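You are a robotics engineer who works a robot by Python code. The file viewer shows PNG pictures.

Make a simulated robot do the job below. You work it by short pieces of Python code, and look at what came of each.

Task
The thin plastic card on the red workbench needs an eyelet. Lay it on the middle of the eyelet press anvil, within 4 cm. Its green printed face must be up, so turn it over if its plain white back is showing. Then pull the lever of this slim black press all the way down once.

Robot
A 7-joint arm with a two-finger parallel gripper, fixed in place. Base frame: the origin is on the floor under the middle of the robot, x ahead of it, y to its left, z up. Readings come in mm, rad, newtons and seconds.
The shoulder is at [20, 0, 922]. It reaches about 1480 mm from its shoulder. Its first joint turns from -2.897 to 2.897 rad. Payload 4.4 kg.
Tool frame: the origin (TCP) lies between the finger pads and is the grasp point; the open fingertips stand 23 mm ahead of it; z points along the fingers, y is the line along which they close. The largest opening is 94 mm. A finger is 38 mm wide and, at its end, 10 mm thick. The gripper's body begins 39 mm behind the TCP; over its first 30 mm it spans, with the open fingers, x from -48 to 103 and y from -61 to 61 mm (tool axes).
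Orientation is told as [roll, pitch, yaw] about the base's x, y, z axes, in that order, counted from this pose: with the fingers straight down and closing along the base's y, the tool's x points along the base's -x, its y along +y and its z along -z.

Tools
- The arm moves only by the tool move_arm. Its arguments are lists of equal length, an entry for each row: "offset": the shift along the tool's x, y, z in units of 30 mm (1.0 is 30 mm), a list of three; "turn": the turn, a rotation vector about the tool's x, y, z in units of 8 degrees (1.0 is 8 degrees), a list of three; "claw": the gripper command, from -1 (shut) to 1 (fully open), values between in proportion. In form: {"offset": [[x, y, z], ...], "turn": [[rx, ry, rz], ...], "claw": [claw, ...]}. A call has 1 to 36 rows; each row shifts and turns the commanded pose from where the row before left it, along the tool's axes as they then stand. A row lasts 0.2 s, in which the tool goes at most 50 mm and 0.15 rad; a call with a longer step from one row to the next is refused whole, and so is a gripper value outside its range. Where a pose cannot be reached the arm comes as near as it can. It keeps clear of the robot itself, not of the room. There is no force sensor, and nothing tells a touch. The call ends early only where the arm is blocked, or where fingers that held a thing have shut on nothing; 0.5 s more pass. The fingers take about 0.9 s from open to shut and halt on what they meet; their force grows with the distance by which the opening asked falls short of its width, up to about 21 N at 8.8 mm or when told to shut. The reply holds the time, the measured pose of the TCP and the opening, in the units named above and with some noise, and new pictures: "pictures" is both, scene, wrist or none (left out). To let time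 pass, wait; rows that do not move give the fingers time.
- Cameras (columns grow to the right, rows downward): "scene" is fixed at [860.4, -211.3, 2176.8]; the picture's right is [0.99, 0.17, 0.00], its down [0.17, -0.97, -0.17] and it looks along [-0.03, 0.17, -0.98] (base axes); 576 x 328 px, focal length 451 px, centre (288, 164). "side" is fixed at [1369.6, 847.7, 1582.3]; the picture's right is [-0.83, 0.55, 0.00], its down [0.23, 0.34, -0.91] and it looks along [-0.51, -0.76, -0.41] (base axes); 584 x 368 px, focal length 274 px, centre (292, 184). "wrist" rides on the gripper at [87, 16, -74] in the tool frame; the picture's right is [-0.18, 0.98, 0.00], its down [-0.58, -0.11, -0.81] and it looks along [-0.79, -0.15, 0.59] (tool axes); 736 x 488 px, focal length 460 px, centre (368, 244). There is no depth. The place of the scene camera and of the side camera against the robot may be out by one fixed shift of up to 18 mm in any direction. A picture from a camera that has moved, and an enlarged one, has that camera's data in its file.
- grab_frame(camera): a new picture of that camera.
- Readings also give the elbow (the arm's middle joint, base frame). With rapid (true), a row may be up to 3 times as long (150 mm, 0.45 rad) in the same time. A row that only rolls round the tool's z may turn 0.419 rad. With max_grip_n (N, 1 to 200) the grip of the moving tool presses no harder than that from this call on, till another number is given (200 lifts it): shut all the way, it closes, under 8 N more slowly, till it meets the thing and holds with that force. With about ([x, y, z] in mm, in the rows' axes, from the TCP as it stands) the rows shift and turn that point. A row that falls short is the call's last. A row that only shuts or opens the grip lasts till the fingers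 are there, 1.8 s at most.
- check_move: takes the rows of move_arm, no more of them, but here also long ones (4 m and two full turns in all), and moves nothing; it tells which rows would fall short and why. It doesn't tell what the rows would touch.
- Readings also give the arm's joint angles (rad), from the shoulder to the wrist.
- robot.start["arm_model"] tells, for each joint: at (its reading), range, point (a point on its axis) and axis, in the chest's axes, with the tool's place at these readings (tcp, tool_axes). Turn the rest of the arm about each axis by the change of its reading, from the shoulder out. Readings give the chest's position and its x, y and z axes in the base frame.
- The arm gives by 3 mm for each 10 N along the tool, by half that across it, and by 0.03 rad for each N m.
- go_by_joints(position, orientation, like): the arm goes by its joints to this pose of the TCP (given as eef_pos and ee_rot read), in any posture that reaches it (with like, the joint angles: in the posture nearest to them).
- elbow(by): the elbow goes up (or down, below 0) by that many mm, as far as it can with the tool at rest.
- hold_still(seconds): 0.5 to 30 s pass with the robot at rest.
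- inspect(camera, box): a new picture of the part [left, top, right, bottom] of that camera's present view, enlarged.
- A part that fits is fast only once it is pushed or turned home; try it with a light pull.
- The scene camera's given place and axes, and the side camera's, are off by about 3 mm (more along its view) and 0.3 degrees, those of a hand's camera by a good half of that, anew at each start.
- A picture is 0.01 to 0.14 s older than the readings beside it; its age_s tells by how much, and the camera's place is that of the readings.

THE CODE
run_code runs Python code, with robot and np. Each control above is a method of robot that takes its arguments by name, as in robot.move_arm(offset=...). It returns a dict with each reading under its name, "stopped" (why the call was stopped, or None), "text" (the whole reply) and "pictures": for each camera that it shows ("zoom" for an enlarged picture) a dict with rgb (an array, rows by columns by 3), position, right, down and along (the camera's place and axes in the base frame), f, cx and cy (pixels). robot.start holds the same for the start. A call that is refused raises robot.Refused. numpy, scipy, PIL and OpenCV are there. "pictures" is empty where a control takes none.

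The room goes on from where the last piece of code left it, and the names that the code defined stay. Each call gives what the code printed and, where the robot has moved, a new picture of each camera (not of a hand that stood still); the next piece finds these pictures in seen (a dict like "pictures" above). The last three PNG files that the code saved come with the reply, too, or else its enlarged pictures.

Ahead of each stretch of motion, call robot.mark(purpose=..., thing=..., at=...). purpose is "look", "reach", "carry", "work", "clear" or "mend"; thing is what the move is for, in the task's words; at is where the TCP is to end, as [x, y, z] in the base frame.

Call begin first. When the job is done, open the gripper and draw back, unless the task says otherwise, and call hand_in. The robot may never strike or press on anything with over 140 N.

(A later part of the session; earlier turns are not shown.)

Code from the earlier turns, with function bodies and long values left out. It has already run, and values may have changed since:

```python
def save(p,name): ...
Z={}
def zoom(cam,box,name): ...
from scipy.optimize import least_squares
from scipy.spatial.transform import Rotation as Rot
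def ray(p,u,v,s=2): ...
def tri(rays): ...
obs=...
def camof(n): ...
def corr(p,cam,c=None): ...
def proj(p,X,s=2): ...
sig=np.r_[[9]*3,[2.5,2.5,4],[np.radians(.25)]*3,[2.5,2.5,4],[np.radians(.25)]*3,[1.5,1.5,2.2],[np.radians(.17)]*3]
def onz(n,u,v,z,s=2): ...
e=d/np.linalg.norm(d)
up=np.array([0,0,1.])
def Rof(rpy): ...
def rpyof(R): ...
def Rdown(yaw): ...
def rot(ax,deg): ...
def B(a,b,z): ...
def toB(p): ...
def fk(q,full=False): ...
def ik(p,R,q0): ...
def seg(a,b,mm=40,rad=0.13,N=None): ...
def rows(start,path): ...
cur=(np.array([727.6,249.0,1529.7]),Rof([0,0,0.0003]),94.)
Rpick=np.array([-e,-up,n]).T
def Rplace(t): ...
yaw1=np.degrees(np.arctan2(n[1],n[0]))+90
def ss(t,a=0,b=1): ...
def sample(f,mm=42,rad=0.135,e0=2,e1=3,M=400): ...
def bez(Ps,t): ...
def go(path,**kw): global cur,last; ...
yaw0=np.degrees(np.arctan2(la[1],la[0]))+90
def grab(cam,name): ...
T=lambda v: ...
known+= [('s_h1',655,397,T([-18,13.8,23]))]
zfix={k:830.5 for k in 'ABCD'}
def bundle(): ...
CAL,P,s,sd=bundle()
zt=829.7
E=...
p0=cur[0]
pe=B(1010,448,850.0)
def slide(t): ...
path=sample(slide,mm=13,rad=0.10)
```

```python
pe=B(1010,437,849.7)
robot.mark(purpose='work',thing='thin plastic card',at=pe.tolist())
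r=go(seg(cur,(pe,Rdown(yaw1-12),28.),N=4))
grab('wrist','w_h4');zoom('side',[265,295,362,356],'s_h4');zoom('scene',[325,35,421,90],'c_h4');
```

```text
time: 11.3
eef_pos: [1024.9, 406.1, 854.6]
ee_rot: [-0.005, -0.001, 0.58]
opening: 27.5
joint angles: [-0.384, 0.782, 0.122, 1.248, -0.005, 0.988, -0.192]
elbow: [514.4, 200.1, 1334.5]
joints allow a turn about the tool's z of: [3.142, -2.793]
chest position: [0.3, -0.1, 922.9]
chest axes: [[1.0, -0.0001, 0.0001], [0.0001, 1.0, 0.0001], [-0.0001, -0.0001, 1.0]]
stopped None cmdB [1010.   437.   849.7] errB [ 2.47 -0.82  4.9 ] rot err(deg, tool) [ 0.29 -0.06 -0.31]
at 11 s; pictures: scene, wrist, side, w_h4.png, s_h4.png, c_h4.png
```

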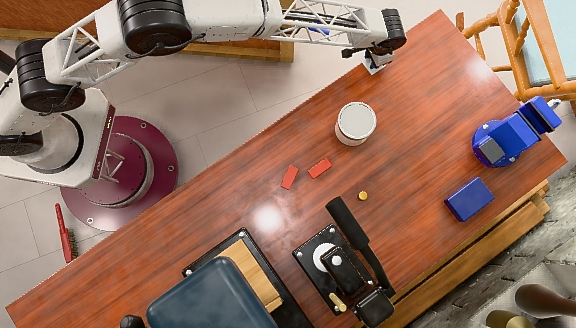

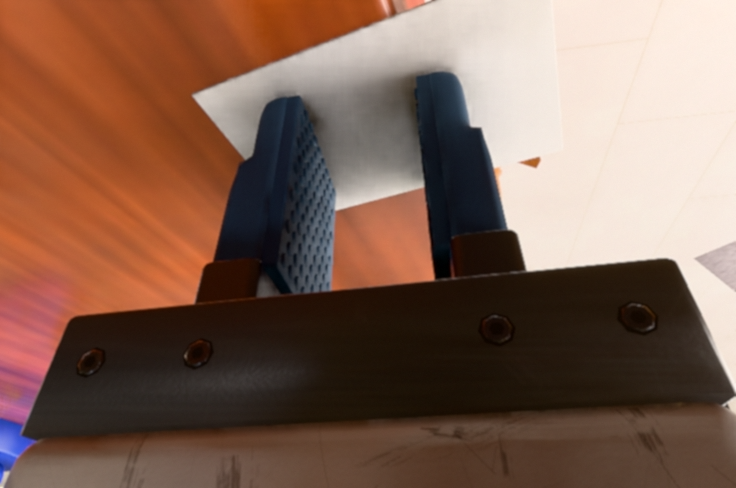

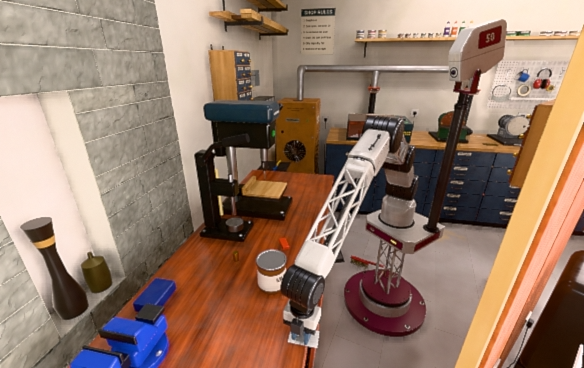

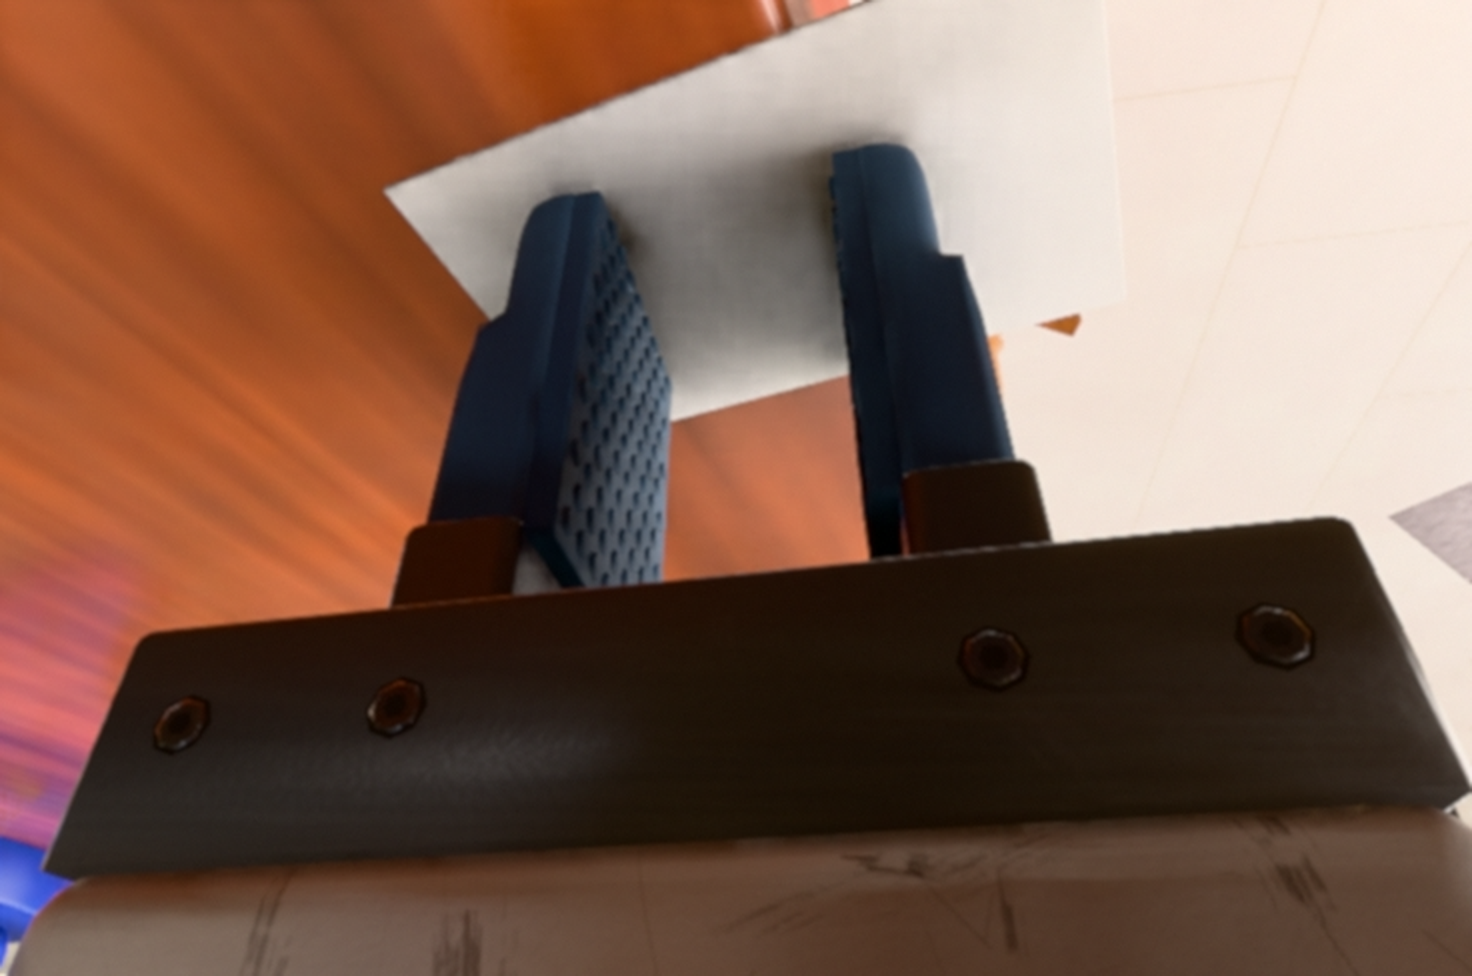

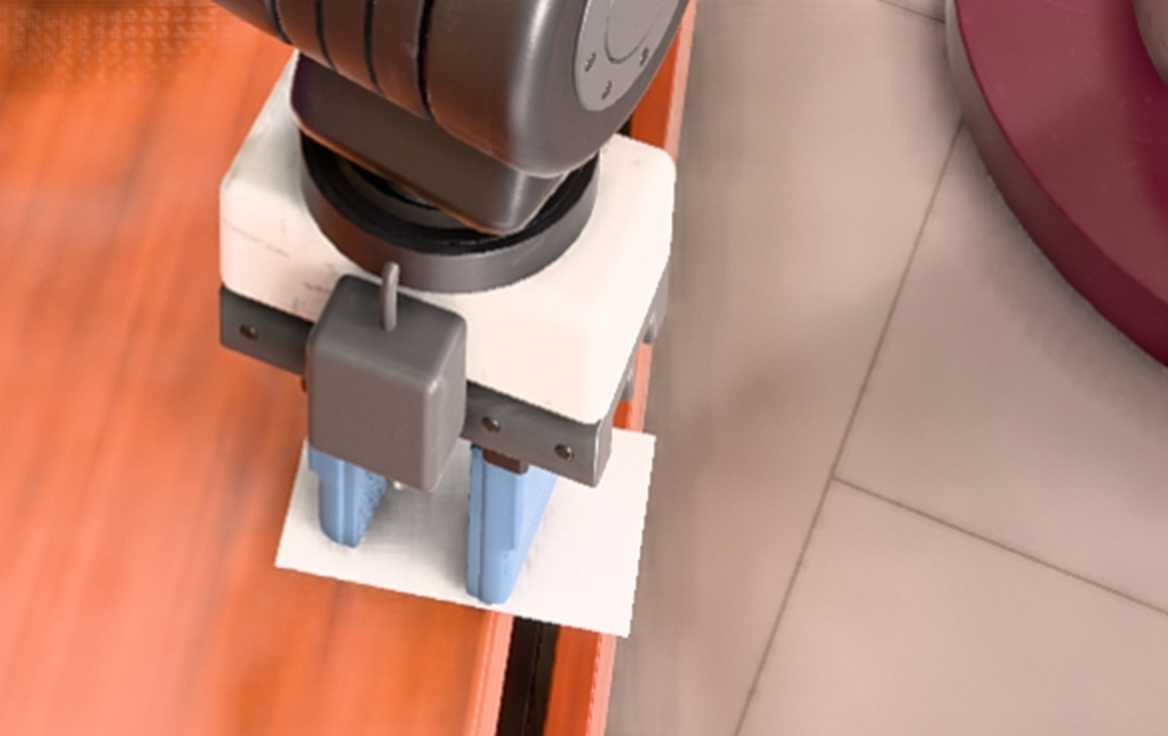

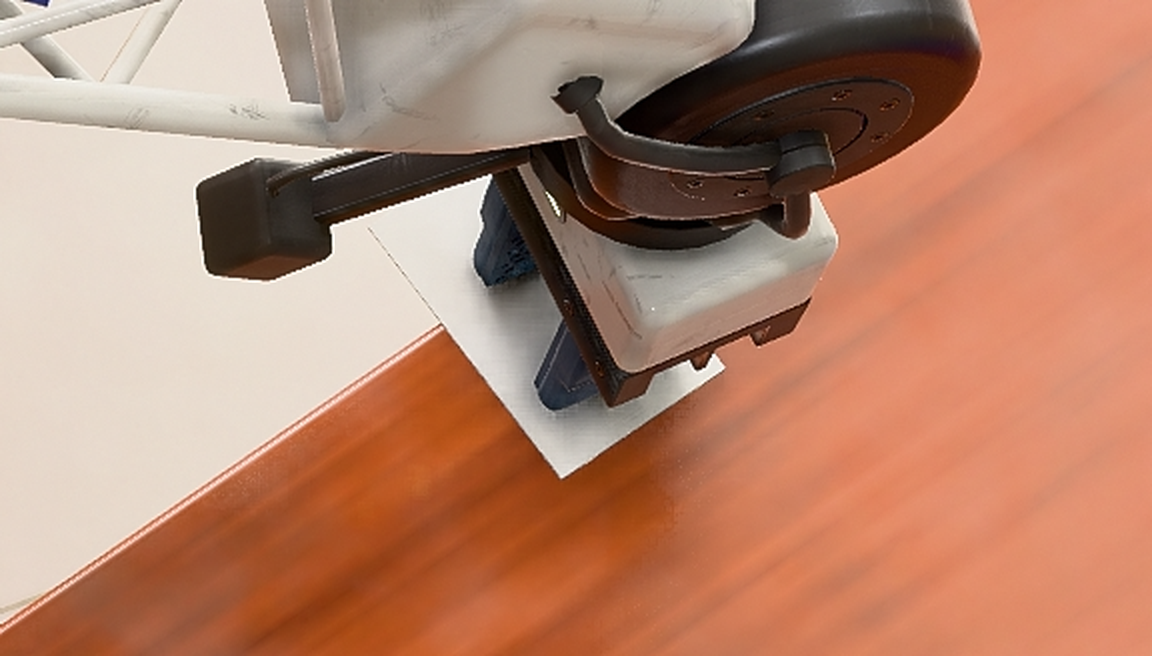

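```python
for nm,u,v in (('s_h4',276,567),('s_h4',628,637),('s_h4',656,435),('c_h4',562,478),('c_h4',369,228),('c_h4',724,370),('w_h4',384,190),('w_h4',1125,301),('w_h4',783,30)):
    print(nm,u,v,toB(onz(nm,u,v,830.3)))
def boxpts(x,y,z,k=7): return np.array([[a,b,c] for a in np.linspace(*x,k) for b in np.linspace(*y,k) for c in np.linspace(*z,k)])
def hand(o):
    h=o/2
    return dict(f=np.r_[boxpts((-20,20),(h,h+10),(0,24)),boxpts((-20,20),(-h-10,-h),(0,24)),boxpts((-20,20),(h,h+14),(-39,3)),boxpts((-20,20),(-h-14,-h),(-39,3))],
       body=boxpts((-48,32),(-61,61),(-105,-39),9),cam=boxpts((75,118),(-5,38),(-105,-60),4))
def dbox(X,lo_,hi_): return np.linalg.norm(np.maximum(0,np.maximum(np.array(lo_)-X,X-np.array(hi_))),axis=1).min()
p0,Ra,_=cur
pre=B(1005.5,352,830.0)
rv=Rot.from_matrix(Ra.T@Rpick).as_rotvec()
def swing(t): return (bez([p0,p0+up*55,B(1007,375,925),B(1005.5,325,860),pre],t),Ra@Rot.from_rotvec(rv*ss(t,0.08,0.95)).as_matrix(),28.)
path=sample(swing,mm=20,rad=0.135,e0=2,e1=2)
q=np.array(last['joint angles'])
for p,R,c in path:
    q,er=ik(p,R,q);w=fk(q,True)[2][5]
    H={k:toB(p+v@R.T) for k,v in hand(c).items()}
    print(toB(p),[round(min(dbox(X,(975,386,829),(1035,476,831)),dbox(X,(0,416,700),(1300,1000,830))),1) for X in H.values()],toB(w),q)
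print(robot.check_move(**rows(cur,path))['text'])
```

```text
s_h4 276 567 [1032.77  473.5   830.3 ]
s_h4 628 637 [1033.54  387.75  830.3 ]
s_h4 656 435 [978.78 387.05 830.3 ]
c_h4 562 478 [978.49 472.82 830.3 ]
c_h4 369 228 [979.   387.58 830.3 ]
c_h4 724 370 [1031.62  473.66  830.3 ]
w_h4 384 190 [978.37 471.56 830.3 ]
w_h4 1125 301 [1032.3   387.23  830.3 ]
w_h4 783 30 [978.2  418.55 830.3 ]
[1009.98  436.66  856.22] [np.float64(1.2), np.float64(64.2), np.float64(86.2)] [1010.    436.58 1033.22] [-0.38  0.78  0.12  1.25  0.    0.99 -0.19]
[1009.85  433.77  868.92] [np.float64(13.9), np.float64(76.8), np.float64(98.9)] [1009.89  433.37 1045.92] [-0.39  0.77  0.12  1.25 -0.    1.   -0.19]
[1009.38  423.63  884.88] [np.float64(27.6), np.float64(89.0), np.float64(114.7)] [1011.    407.49 1061.14] [-0.41  0.74  0.12  1.27 -0.11  0.98 -0.12]
[1008.92  413.44  892.  ] [np.float64(31.9), np.float64(91.9), np.float64(119.6)] [1012.57  374.43 1064.61] [-0.44  0.72  0.13  1.29 -0.26  0.96 -0.01]
[1008.52  404.4   895.  ] [np.float64(32.6), np.float64(92.0), np.float64(120.6)] [1013.81  343.15 1060.98] [-0.47  0.71  0.14  1.31 -0.43  0.94  0.1 ]
[1008.15  395.95  895.81] [np.float64(31.8), np.float64(90.9), np.float64(120.3)] [1014.67  313.5  1052.3 ] [-0.49  0.7   0.16  1.32 -0.6   0.95  0.22]
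[1007.8   387.93  895.04] [np.float64(30.4), np.float64(89.2), np.float64(119.3)] [1015.12  285.69 1039.34] [-0.52  0.69  0.18  1.34 -0.76  0.97  0.33]
[1007.46  380.27  892.97] [np.float64(28.7), np.float64(87.3), np.float64(118.0)] [1015.14  259.99 1022.59] [-0.54  0.68  0.19  1.34 -0.92  1.    0.44]
[1007.14  372.95  889.71] [np.float64(26.7), np.float64(85.5), np.float64(116.6)] [1014.72  236.68 1002.43] [-0.57  0.68  0.21  1.35 -1.07  1.05  0.54]
[1006.83  365.97  885.27] [np.float64(24.5), np.float64(83.9), np.float64(115.3)] [1013.86  216.08  979.14] [-0.58  0.69  0.23  1.36 -1.21  1.11  0.63]
[1006.53  359.4   879.54] [np.float64(22.1), np.float64(82.5), np.float64(114.1)] [1012.57  198.46  952.97] [-0.6   0.7   0.25  1.36 -1.33  1.18  0.7 ]
[1006.24  353.35  872.26] [np.float64(19.9), np.float64(81.5), np.float64(113.1)] [1010.87  184.14  923.99] [-0.62  0.71  0.27  1.36 -1.45  1.27  0.76]
[1005.95  348.15  862.71] [np.float64(18.3), np.float64(81.3), np.float64(112.2)] [1008.77  173.59  891.87] [-0.63  0.73  0.29  1.36 -1.56  1.35  0.81]
[1005.65  345.2   847.91] [np.float64(17.3), np.float64(80.3), np.float64(111.0)] [1006.31  168.31  854.18] [-0.63  0.76  0.3   1.35 -1.66  1.44  0.85]
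[1005.52  348.28  835.34] [np.float64(15.7), np.float64(76.8), np.float64(107.4)] [1005.52  171.28  835.26] [-0.63  0.78  0.31  1.34 -1.69  1.47  0.87]
[1005.5  352.   830. ] [np.float64(16.4), np.float64(73.0), np.float64(104.1)] [1005.5   175.    829.92] [-0.62  0.78  0.31  1.34 -1.69  1.47  0.87]
every row is in reach
at 11 s; pictures: scene, wrist, side
```

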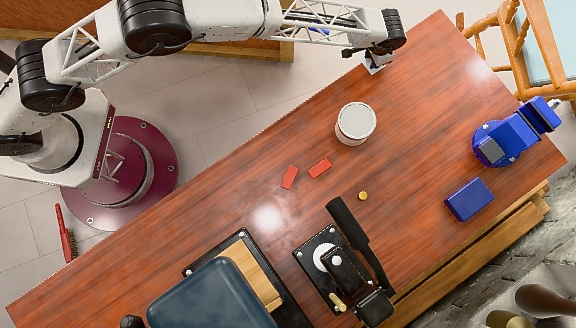

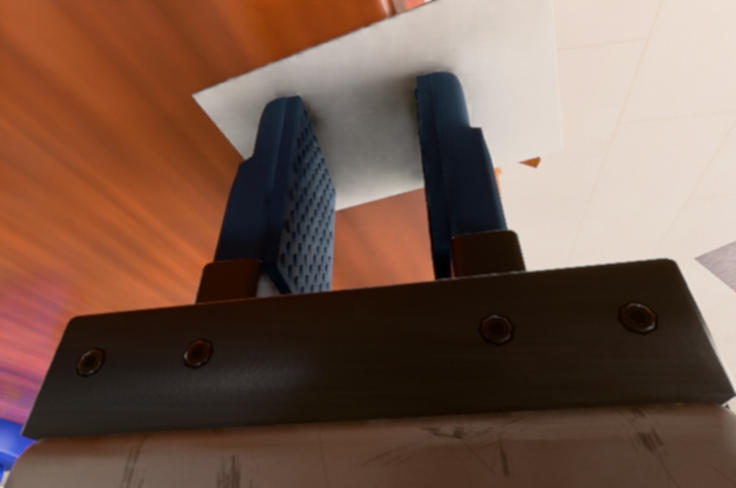

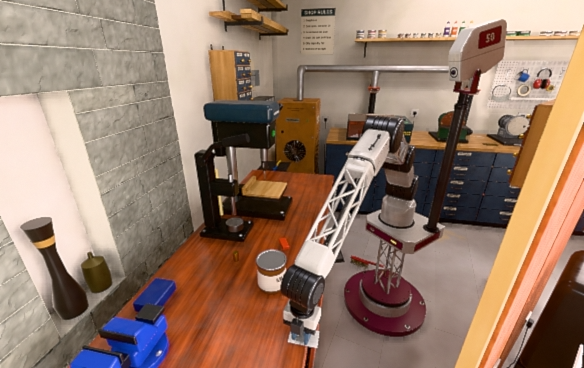

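```python
robot.mark(purpose='reach',thing='thin plastic card',at=B(1005.5,381,830).tolist())
r=go(path)
grab('wrist','w_h5');zoom('side',[275,295,372,356],'s_h5');zoom('scene',[310,25,406,80],'c_h5');
```

```text
time: 15.0
eef_pos: [959.8, 461.0, 829.3]
ee_rot: [-1.57, -0.004, 0.786]
opening: 27.5
joint angles: [-0.625, 0.777, 0.323, 1.333, -1.693, 1.464, 0.873]
elbow: [476.3, 327.6, 1272.8]
joints allow a turn about the tool's z of: [2.094, -3.84]
chest position: [0.4, -0.0, 922.9]
chest axes: [[1.0, 0.0, 0.0], [0.0, 1.0, 0.0], [0.0, 0.0, 1.0]]
stopped None cmdB [1005.5  352.   830. ] errB [-0.36 -0.67 -0.7 ] rot err(deg, tool) [-0.05 -0.11  0.23]
at 15 s; pictures: scene, wrist, side, w_h5.png, s_h5.png, c_h5.png
```

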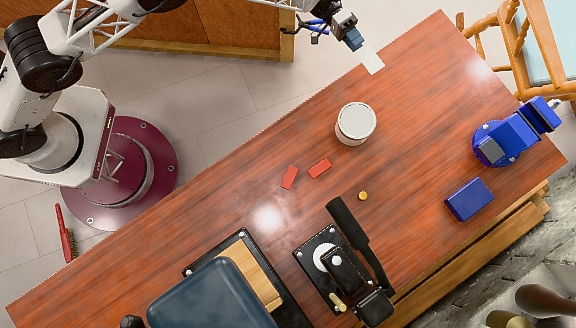

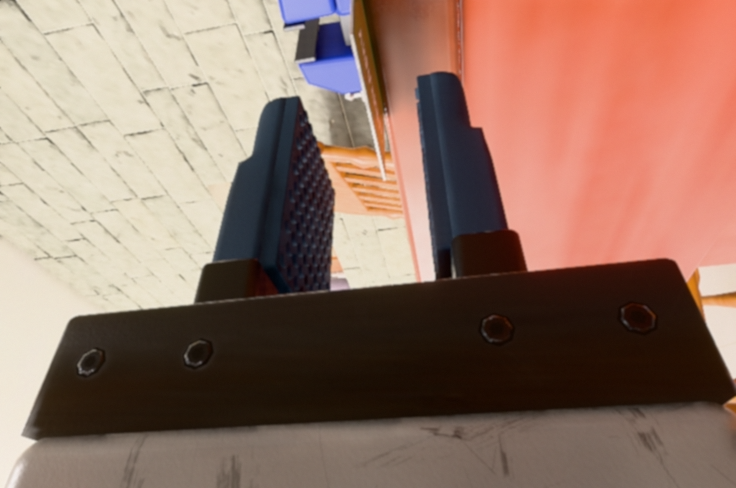

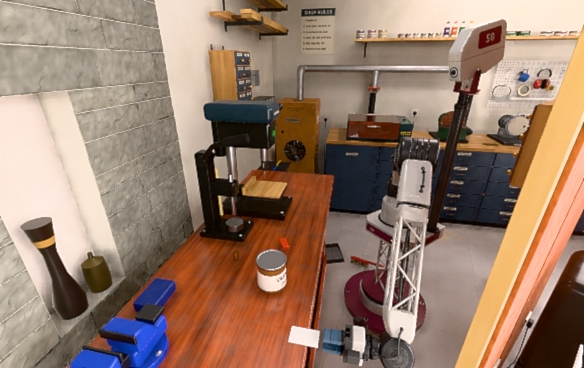

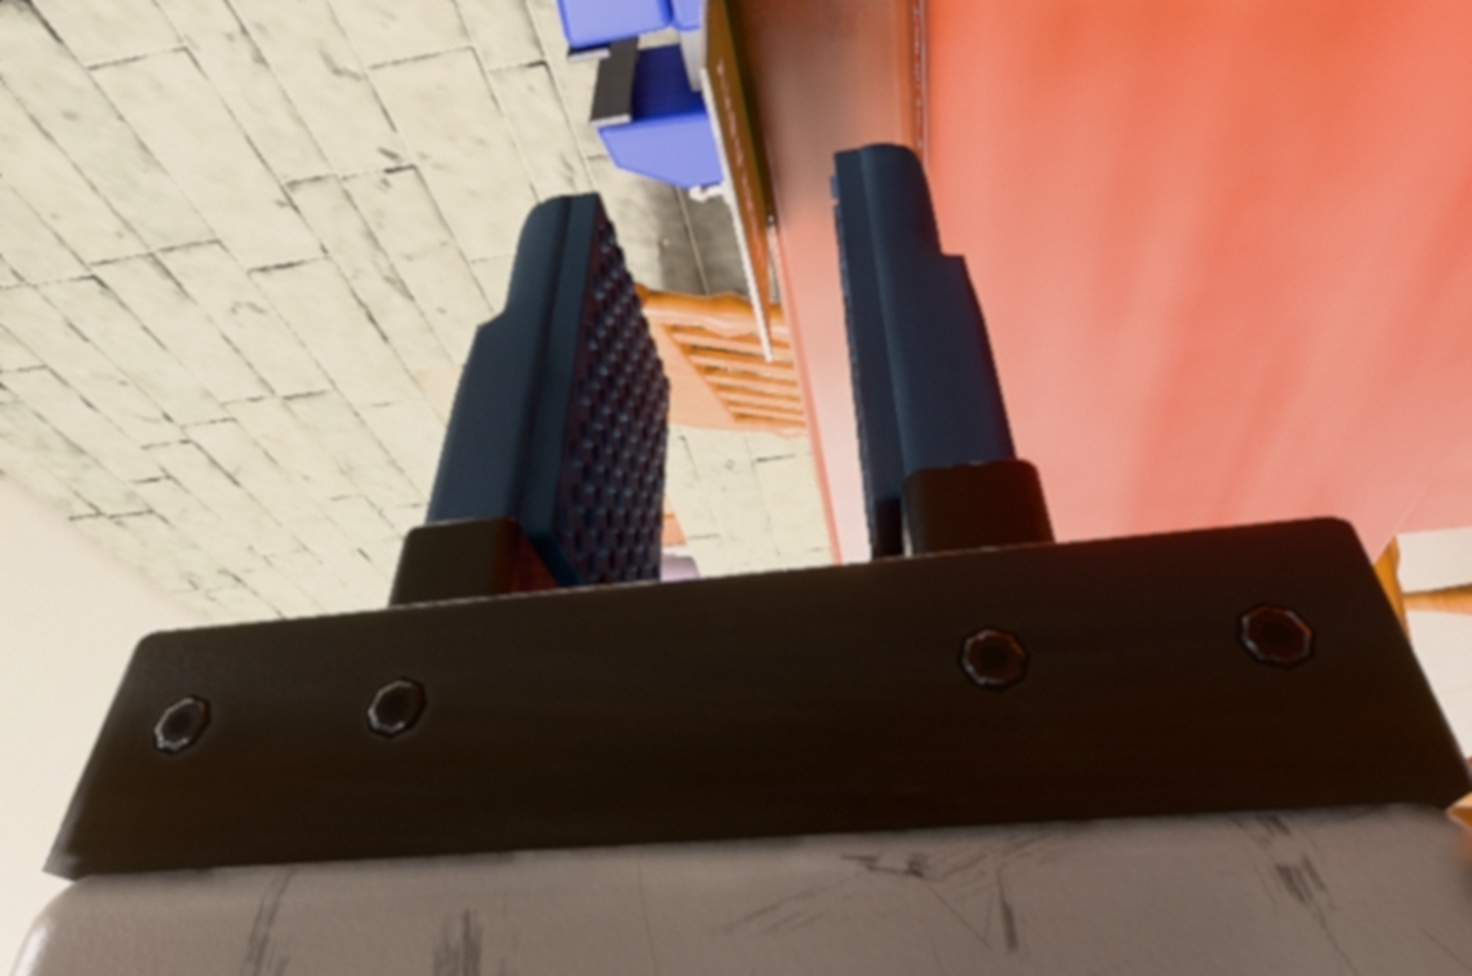

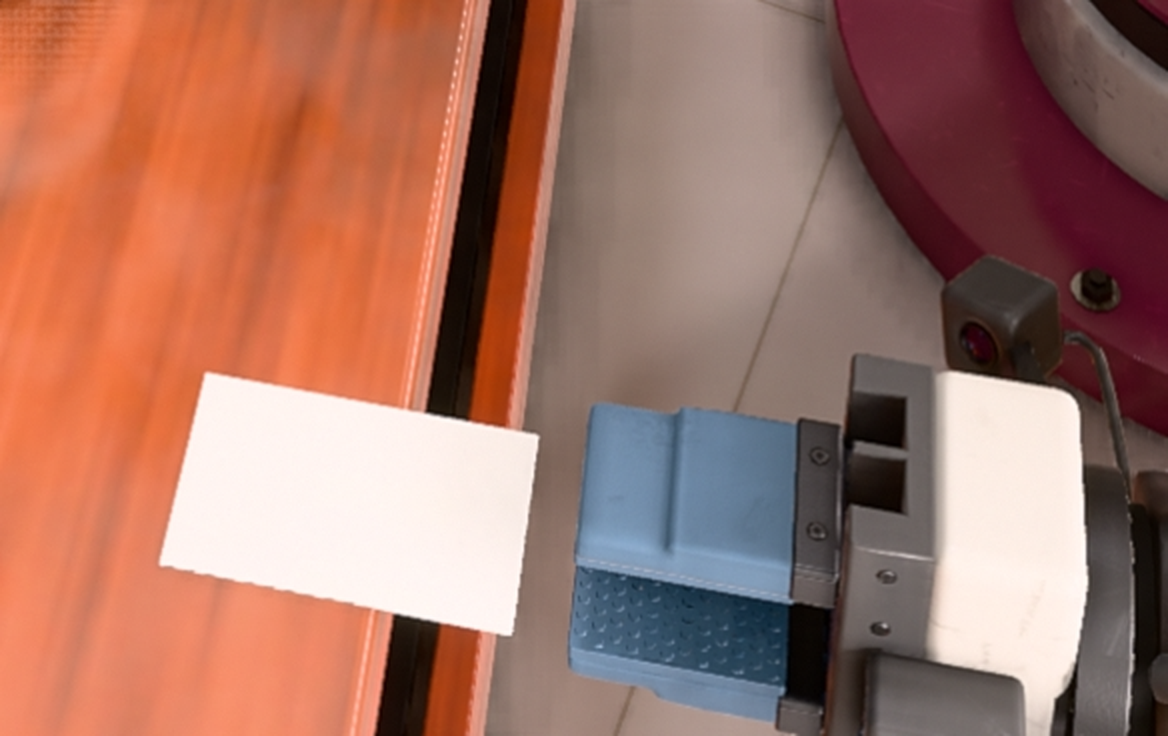

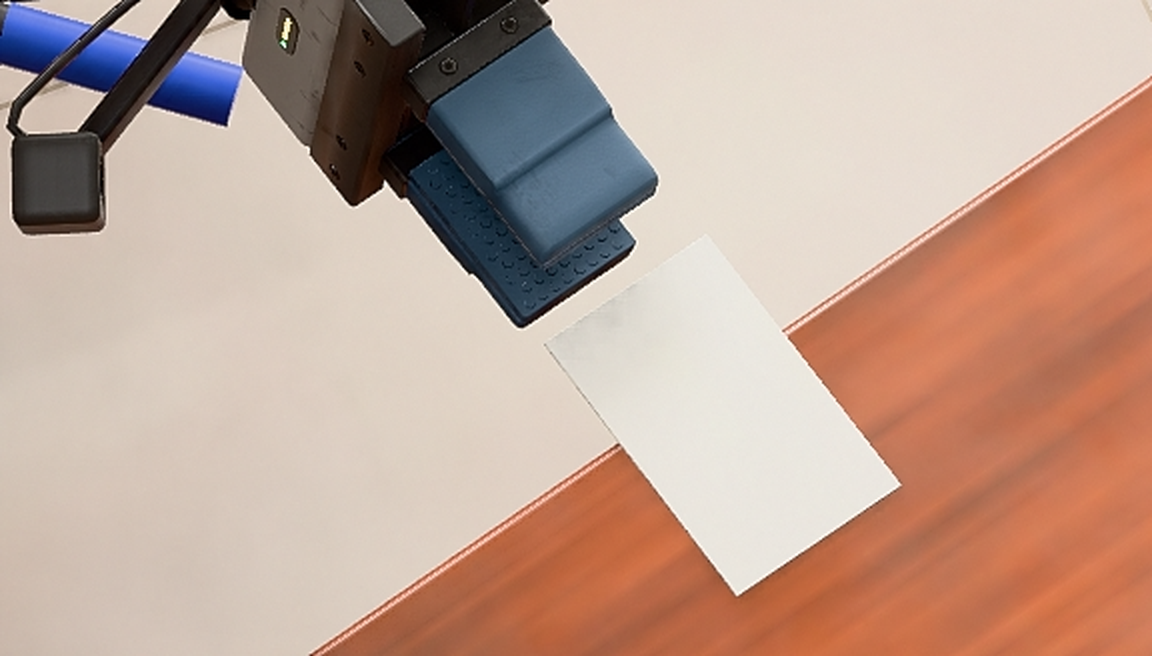

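```python
def triC(o):
    x,er=tri([ray(corr(Z[n_],camof(n_)),u,v) for n_,u,v in o]);return x,np.array(er)
for o in ([('w_h5',703,69),('c_h5',544,344),('s_h5',539,435)],[('w_h5',770,359),('c_h5',707,234),('s_h5',512,636)]):
    x,er=triC(o);print(toB(x),er)
# fingertip inner corners
for o in ([('w_h5',598,192),('c_h5',545,265)],[('w_h5',835,152),('c_h5',521,322)],[('w_h5',670,380),('s_h5',575,565)]):
    x,er=triC(o);print('tip',toB(x),er)
# anvil circle fit
rim=[('s_base',556,455),('s_base',762,437),('s_base',680,391),('s_base',640,499),('s_base',590,411),('s_base',730,478),('s_base',575,484),
     ('c_anvil',340,510),('c_anvil',505,337),('c_anvil',410,366),('c_anvil',560,346),('c_anvil',372,606),('c_anvil',352,445),
     ('w_press',317,110),('w_press',380,58),('w_press',513,178),('w_press',460,229),('w_press',470,100)]
def rr(x): return [np.linalg.norm(toB(onz(n_,u,v,x[2]))[:2]-x[:2])-x[3] for n_,u,v in rim]
s=least_squares(rr,[529,840,890,42]);print('anvil',s.x,s.fun);AN=s.x
def onplane(n_,u,v,nor,d0):
    o,d=ray(corr(Z[n_],camof(n_)),u,v);return o+d*(d0-o@nor)/(d@nor)
print('ram bottom',toB(onplane('s_base',650,353,e,529.4)))
print('head bottom front corner',toB(onplane('s_base',655,146,e,529.4+24)))
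print('base top',toB(onplane('s_base',762,640,e,600)))
```

```text
[978.4  386.38 830.39] [0.48 0.28 0.28]
[1032.48  387.01  830.31] [0.98 0.59 0.55]
tip [985.32 373.63 845.58] [1.1 1.1]
tip [983.58 373.48 815.15] [0.27 0.27]
tip [1021.02  374.13  844.12] [1.14 1.14]
anvil [529.58 839.71 888.92  39.72] [-0.55  0.5   0.21  0.04  0.47  1.19 -0.35 -0.22 -0.51 -0.08 -0.51 -0.35 -0.5  -0.11  0.29  0.28  0.55 -0.34]
ram bottom [529.4  839.51 929.72]
head bottom front corner [ 553.4   818.27 1033.26]
base top [600.   772.74 854.39]
at 15 s; pictures: none, as the robot has not moved
```

```python
g=B(1005.5,379.5,830.3);p0=cur[0]
r=go([(p0+(g-p0)*.45,Rpick,24.),(p0+(g-p0)*.8,Rpick,20.),(g,Rpick,16.),(g,Rpick,0.)])
grab('wrist','w_h6');zoom('side',[275,295,372,356],'s_h6');zoom('scene',[310,25,406,80],'c_h6');
```

```text
time: 16.3
eef_pos: [977.9, 440.0, 831.8]
ee_rot: [-1.57, -0.004, 0.786]
opening: 0.1
joint angles: [-0.595, 0.78, 0.323, 1.325, -1.714, 1.445, 0.869]
elbow: [486.0, 315.0, 1268.3]
joints allow a turn about the tool's z of: [2.094, -3.84]
chest position: [0.4, -0.0, 922.9]
chest axes: [[1.0, 0.0, 0.0], [0.0, 1.0, 0.0], [0.0, 0.0, 1.0]]
stopped None cmdB [1005.5  379.5  830.3] errB [-2.38 -0.51  1.5 ] rot err(deg, tool) [-0.05 -0.11  0.23]
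at 16 s; pictures: scene, wrist, side, w_h6.png, s_h6.png, c_h6.png
```

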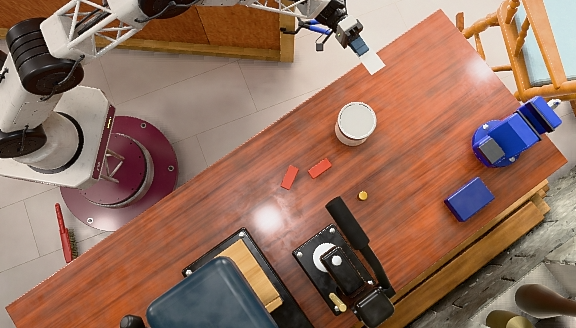

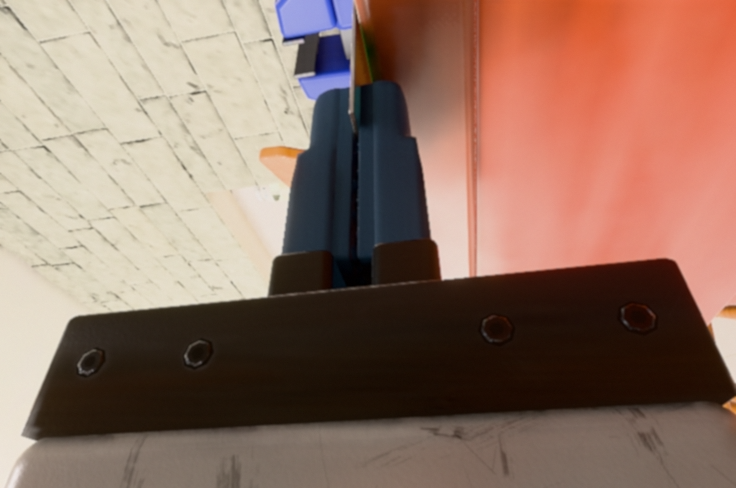

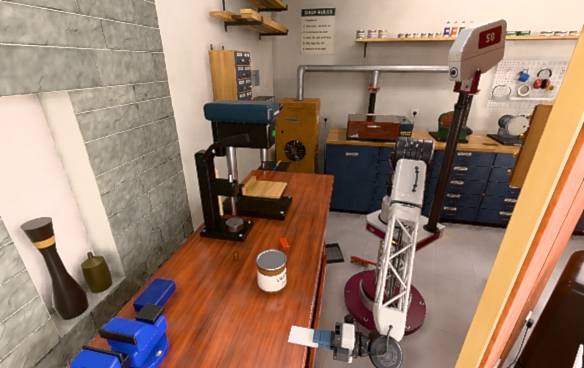

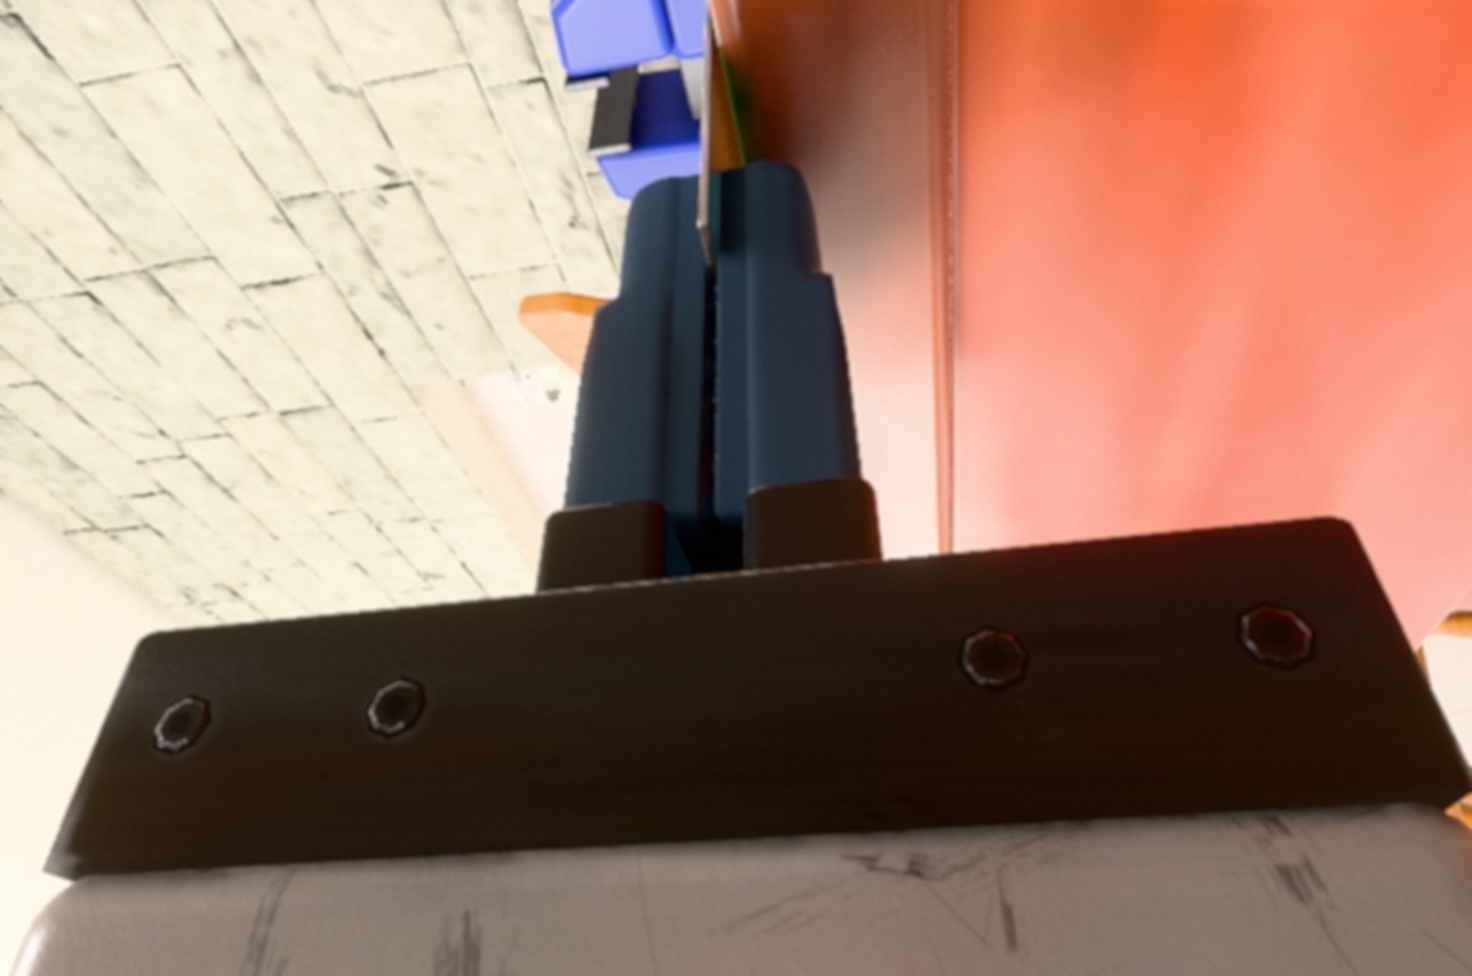

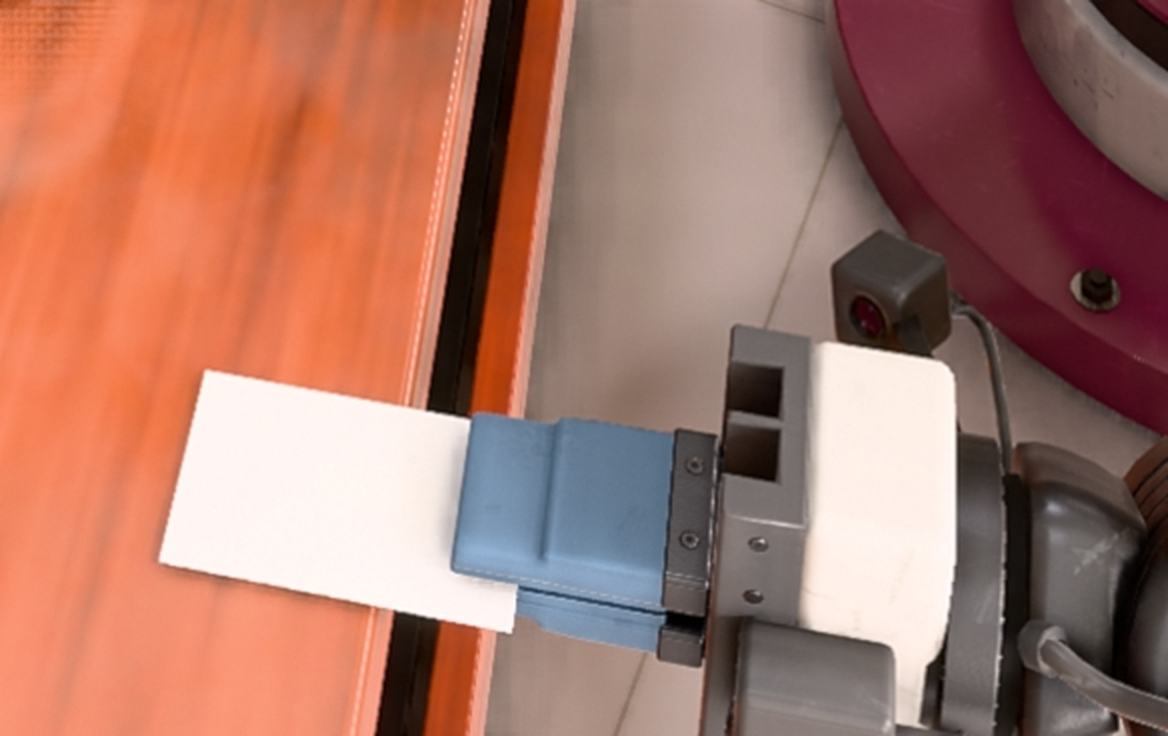

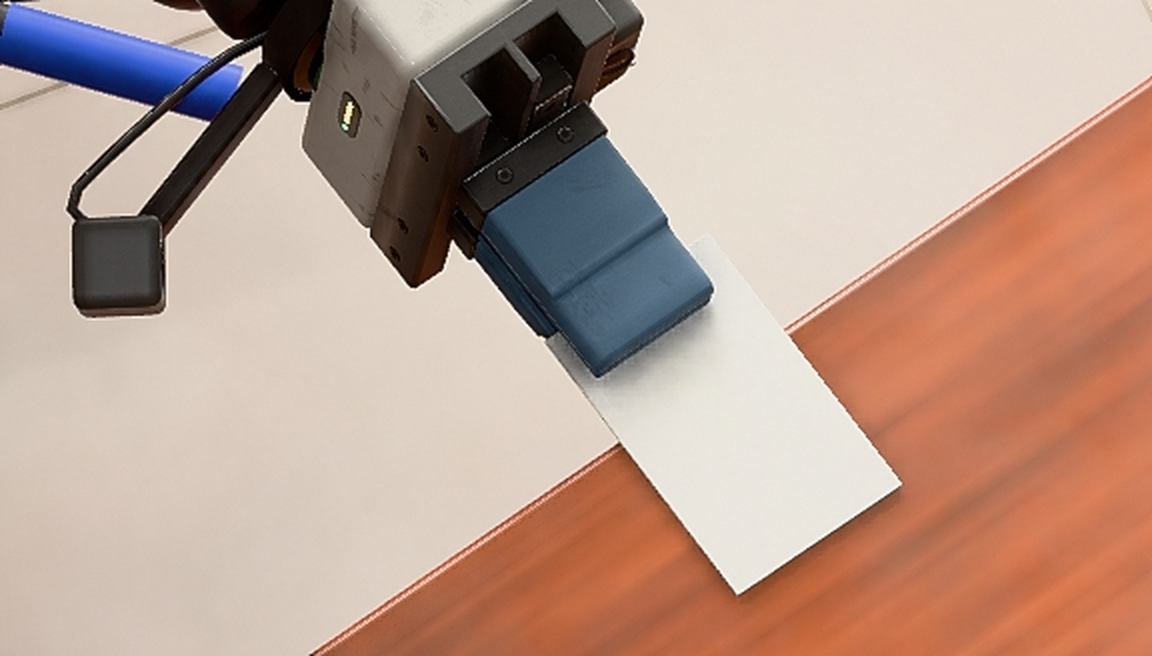

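```python
Z['c_0']=robot.start['pictures']['scene'];Z['s_0']=robot.start['pictures']['side']
print('block',[toB(x) for x in (triC([('c_0',290*2,177*2),('s_edge',366,68)])[0],onz('c_0',640,336,843))])
card_t=boxpts((-29.5,24.5),(0,0),(8,94.3),5)
TH=12.
p0=cur[0];pp=B(532,700,925)
def carry(t):
    return (bez([p0,p0+up*150,B(600,330,990),B(532,500,965),pp],t),rot(e,TH*ss(t,.15,.75))@Rpick@rot([0,0,1],-180*ss(t,0.06,0.92)),0.)
path=sample(carry,mm=36,rad=0.14,e0=2,e1=2);print(len(path),np.abs(path[-1][1]-Rplace(TH)).max())
def dcyl(X,c,r_,top): return np.hypot(np.maximum(0,np.linalg.norm(X[:,:2]-c,axis=1)-r_),np.maximum(0,X[:,2]-top)).min()
q=np.array(last['joint angles'])
for p,R,c in path:
    q,er=ik(p,R,q);w=toB(fk(q,True)[2][5])
    H=toB(p+np.concatenate(list(hand(c).values()))@R.T);C=toB(p+card_t@R.T)
    print(toB(p),np.array([dbox(H,(0,416,700),(1300,1000,830)),C[:,2].min()-830,dcyl(np.r_[H,C],[819,578],56,941)]),w,q[4:])
print(robot.check_move(**rows(cur,path))['text'])
```

```text
block [array([580.6 , 588.83, 841.74]), array([669.48, 618.8 , 843.  ])]
30 1.1978853283323184e-16
[1004.55  379.39  842.  ] [ 12.77  12.   135.88] [1004.55  202.39  841.91] [-1.71  1.45  0.86]
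[996.97 378.62 864.12] [ 27.58  34.11 130.  ] [996.98 201.62 864.03] [-1.71  1.45  0.85]
[974.91 376.96 891.32] [ 52.62  59.98 113.32] [974.92 199.96 891.23] [-1.71  1.44  0.8 ]
[946.18 375.75 911.58] [70.53 77.   93.18] [946.17 198.75 911.68] [-1.72  1.44  0.71]
[916.43 375.51 926.1 ] [82.32 86.94 75.  ] [916.4  198.52 927.45] [-1.72  1.44  0.59]
[889.65 376.2  936.09] [86.11 92.21 61.81] [889.61 199.22 939.22] [-1.72  1.43  0.47]
[864.79 377.62 943.59] [88.06 95.09 54.2 ] [864.75 200.7  948.75] [-1.72  1.41  0.35]
[841.35 379.72 949.45] [89.77 96.55 50.05] [841.3  202.88 956.8 ] [-1.72  1.4   0.23]
[819.03 382.46 954.13] [91.44 97.14 45.9 ] [818.97 205.72 963.75] [-1.73  1.39  0.11]
[797.65 385.83 957.89] [93.27 97.2  43.75] [797.58 209.23 969.83] [-1.73  1.37 -0.02]
[777.11 389.82 960.91] [95.46 96.97 44.51] [777.04 213.4  975.19] [-1.73  1.36 -0.14]
[757.32 394.46 963.3 ] [98.17 96.61 50.04] [757.23 218.24 979.93] [-1.74  1.34 -0.27]
[738.2  399.77 965.15] [101.58  96.23  59.45] [738.12 223.79 984.11] [-1.75  1.33 -0.39]
[719.73 405.78 966.51] [105.83  95.93  71.16] [719.64 230.06 987.78] [-1.76  1.31 -0.52]
[701.86 412.54 967.44] [102.72  95.77  82.64] [701.77 237.11 990.96] [-1.77  1.29 -0.65]
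[684.56 420.13 967.95] [94.57 95.77 93.42] [684.47 245.   993.66] [-1.78  1.27 -0.77]
[667.81 428.61 968.06] [ 86.73  95.95 102.22] [667.73 253.81 995.89] [-1.79  1.25 -0.9 ]
[651.58 438.11 967.79] [ 79.44  96.3  110.53] [651.51 263.64 997.61] [-1.81  1.23 -1.03]
[635.87 448.78 967.12] [ 73.09  96.8  119.4 ] [635.81 274.64 998.81] [-1.82  1.22 -1.16]
[620.66 460.82 966.04] [ 68.34  97.4  128.97] [620.6  287.   999.43] [-1.85  1.2  -1.28]
[605.93 474.55 964.5 ] [ 66.06  98.04 139.43] [605.88 301.02 999.36] [-1.87  1.18 -1.41]
[591.65 490.44 962.43] [ 65.04  98.64 151.05] [591.61 317.14 998.46] [-1.9   1.16 -1.54]
[577.79 509.28 959.68] [ 64.62  99.05 139.82] [577.76 336.14 996.44] [-1.93  1.14 -1.66]
[564.25 532.69 955.97] [ 64.42  99.02 126.07] [564.23 359.58 992.85] [-1.98  1.12 -1.78]
[551.26 563.41 950.75] [ 63.78  97.53 114.61] [551.25 390.29 987.64] [-2.03  1.1  -1.9 ]
[541.79 596.81 944.77] [ 61.51  94.09 109.18] [541.8  423.69 981.66] [-2.08  1.08 -1.98]
[535.9  630.96 938.42] [ 56.82  88.79 109.35] [535.91 457.84 975.32] [-2.12  1.06 -2.01]
[532.87 665.43 931.82] [ 50.26  82.21 112.24] [532.87 492.32 968.71] [-2.15  1.04 -2.  ]
[532.09 688.48 927.29] [ 45.73  77.69 113.09] [532.09 515.36 964.19] [-2.18  1.03 -2.  ]
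[532. 700. 925.] [ 43.44  75.39 113.99] [532.01 526.89 961.89] [-2.19  1.02 -2.  ]
every row is in reach
at 16 s; pictures: scene, wrist, side
```

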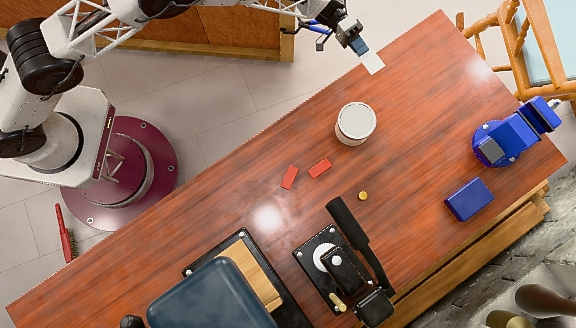

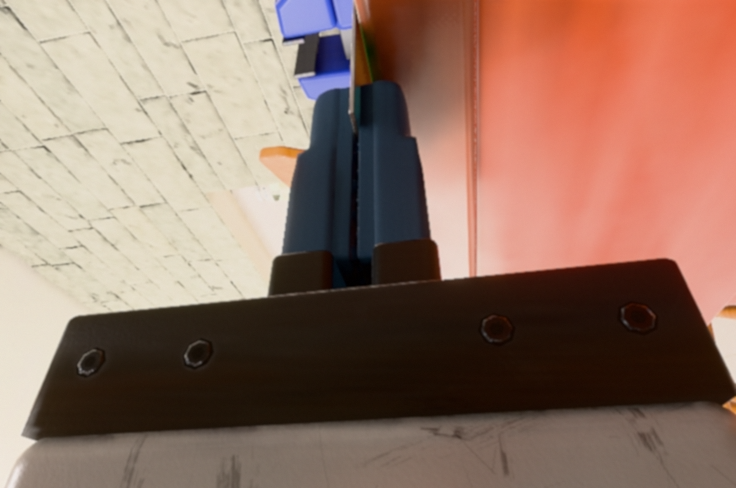

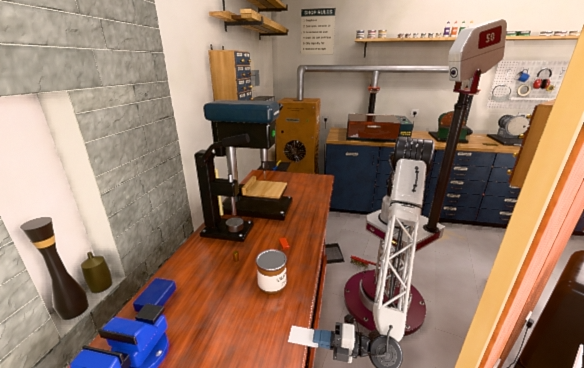

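```python
robot.mark(purpose='carry',thing='thin plastic card',at=B(532,777,910).tolist())
r=go(path)
grab('wrist','w_h7');zoom('side',[205,185,302,246],'s_h7');zoom('scene',[255,205,375,273],'c_h7');
```

```text
time: 22.7
eef_pos: [870.5, -120.6, 923.2]
ee_rot: [1.362, 0.0, -2.356]
opening: 0.1
joint angles: [-0.003, 0.41, 0.222, 1.988, -2.189, 1.018, -2.0]
elbow: [394.0, 2.3, 1478.5]
joints allow a turn about the tool's z of: [5.061, -0.873]
chest position: [0.4, -0.0, 922.9]
chest axes: [[1.0, -0.0001, 0.0], [0.0001, 1.0, 0.0], [0.0, 0.0, 1.0]]
stopped None cmdB [532. 700. 925.] errB [-0.79  0.09 -1.8 ] rot err(deg, tool) [-0.04  0.09 -0.02]
at 23 s; pictures: scene, wrist, side, w_h7.png, s_h7.png, c_h7.png
```

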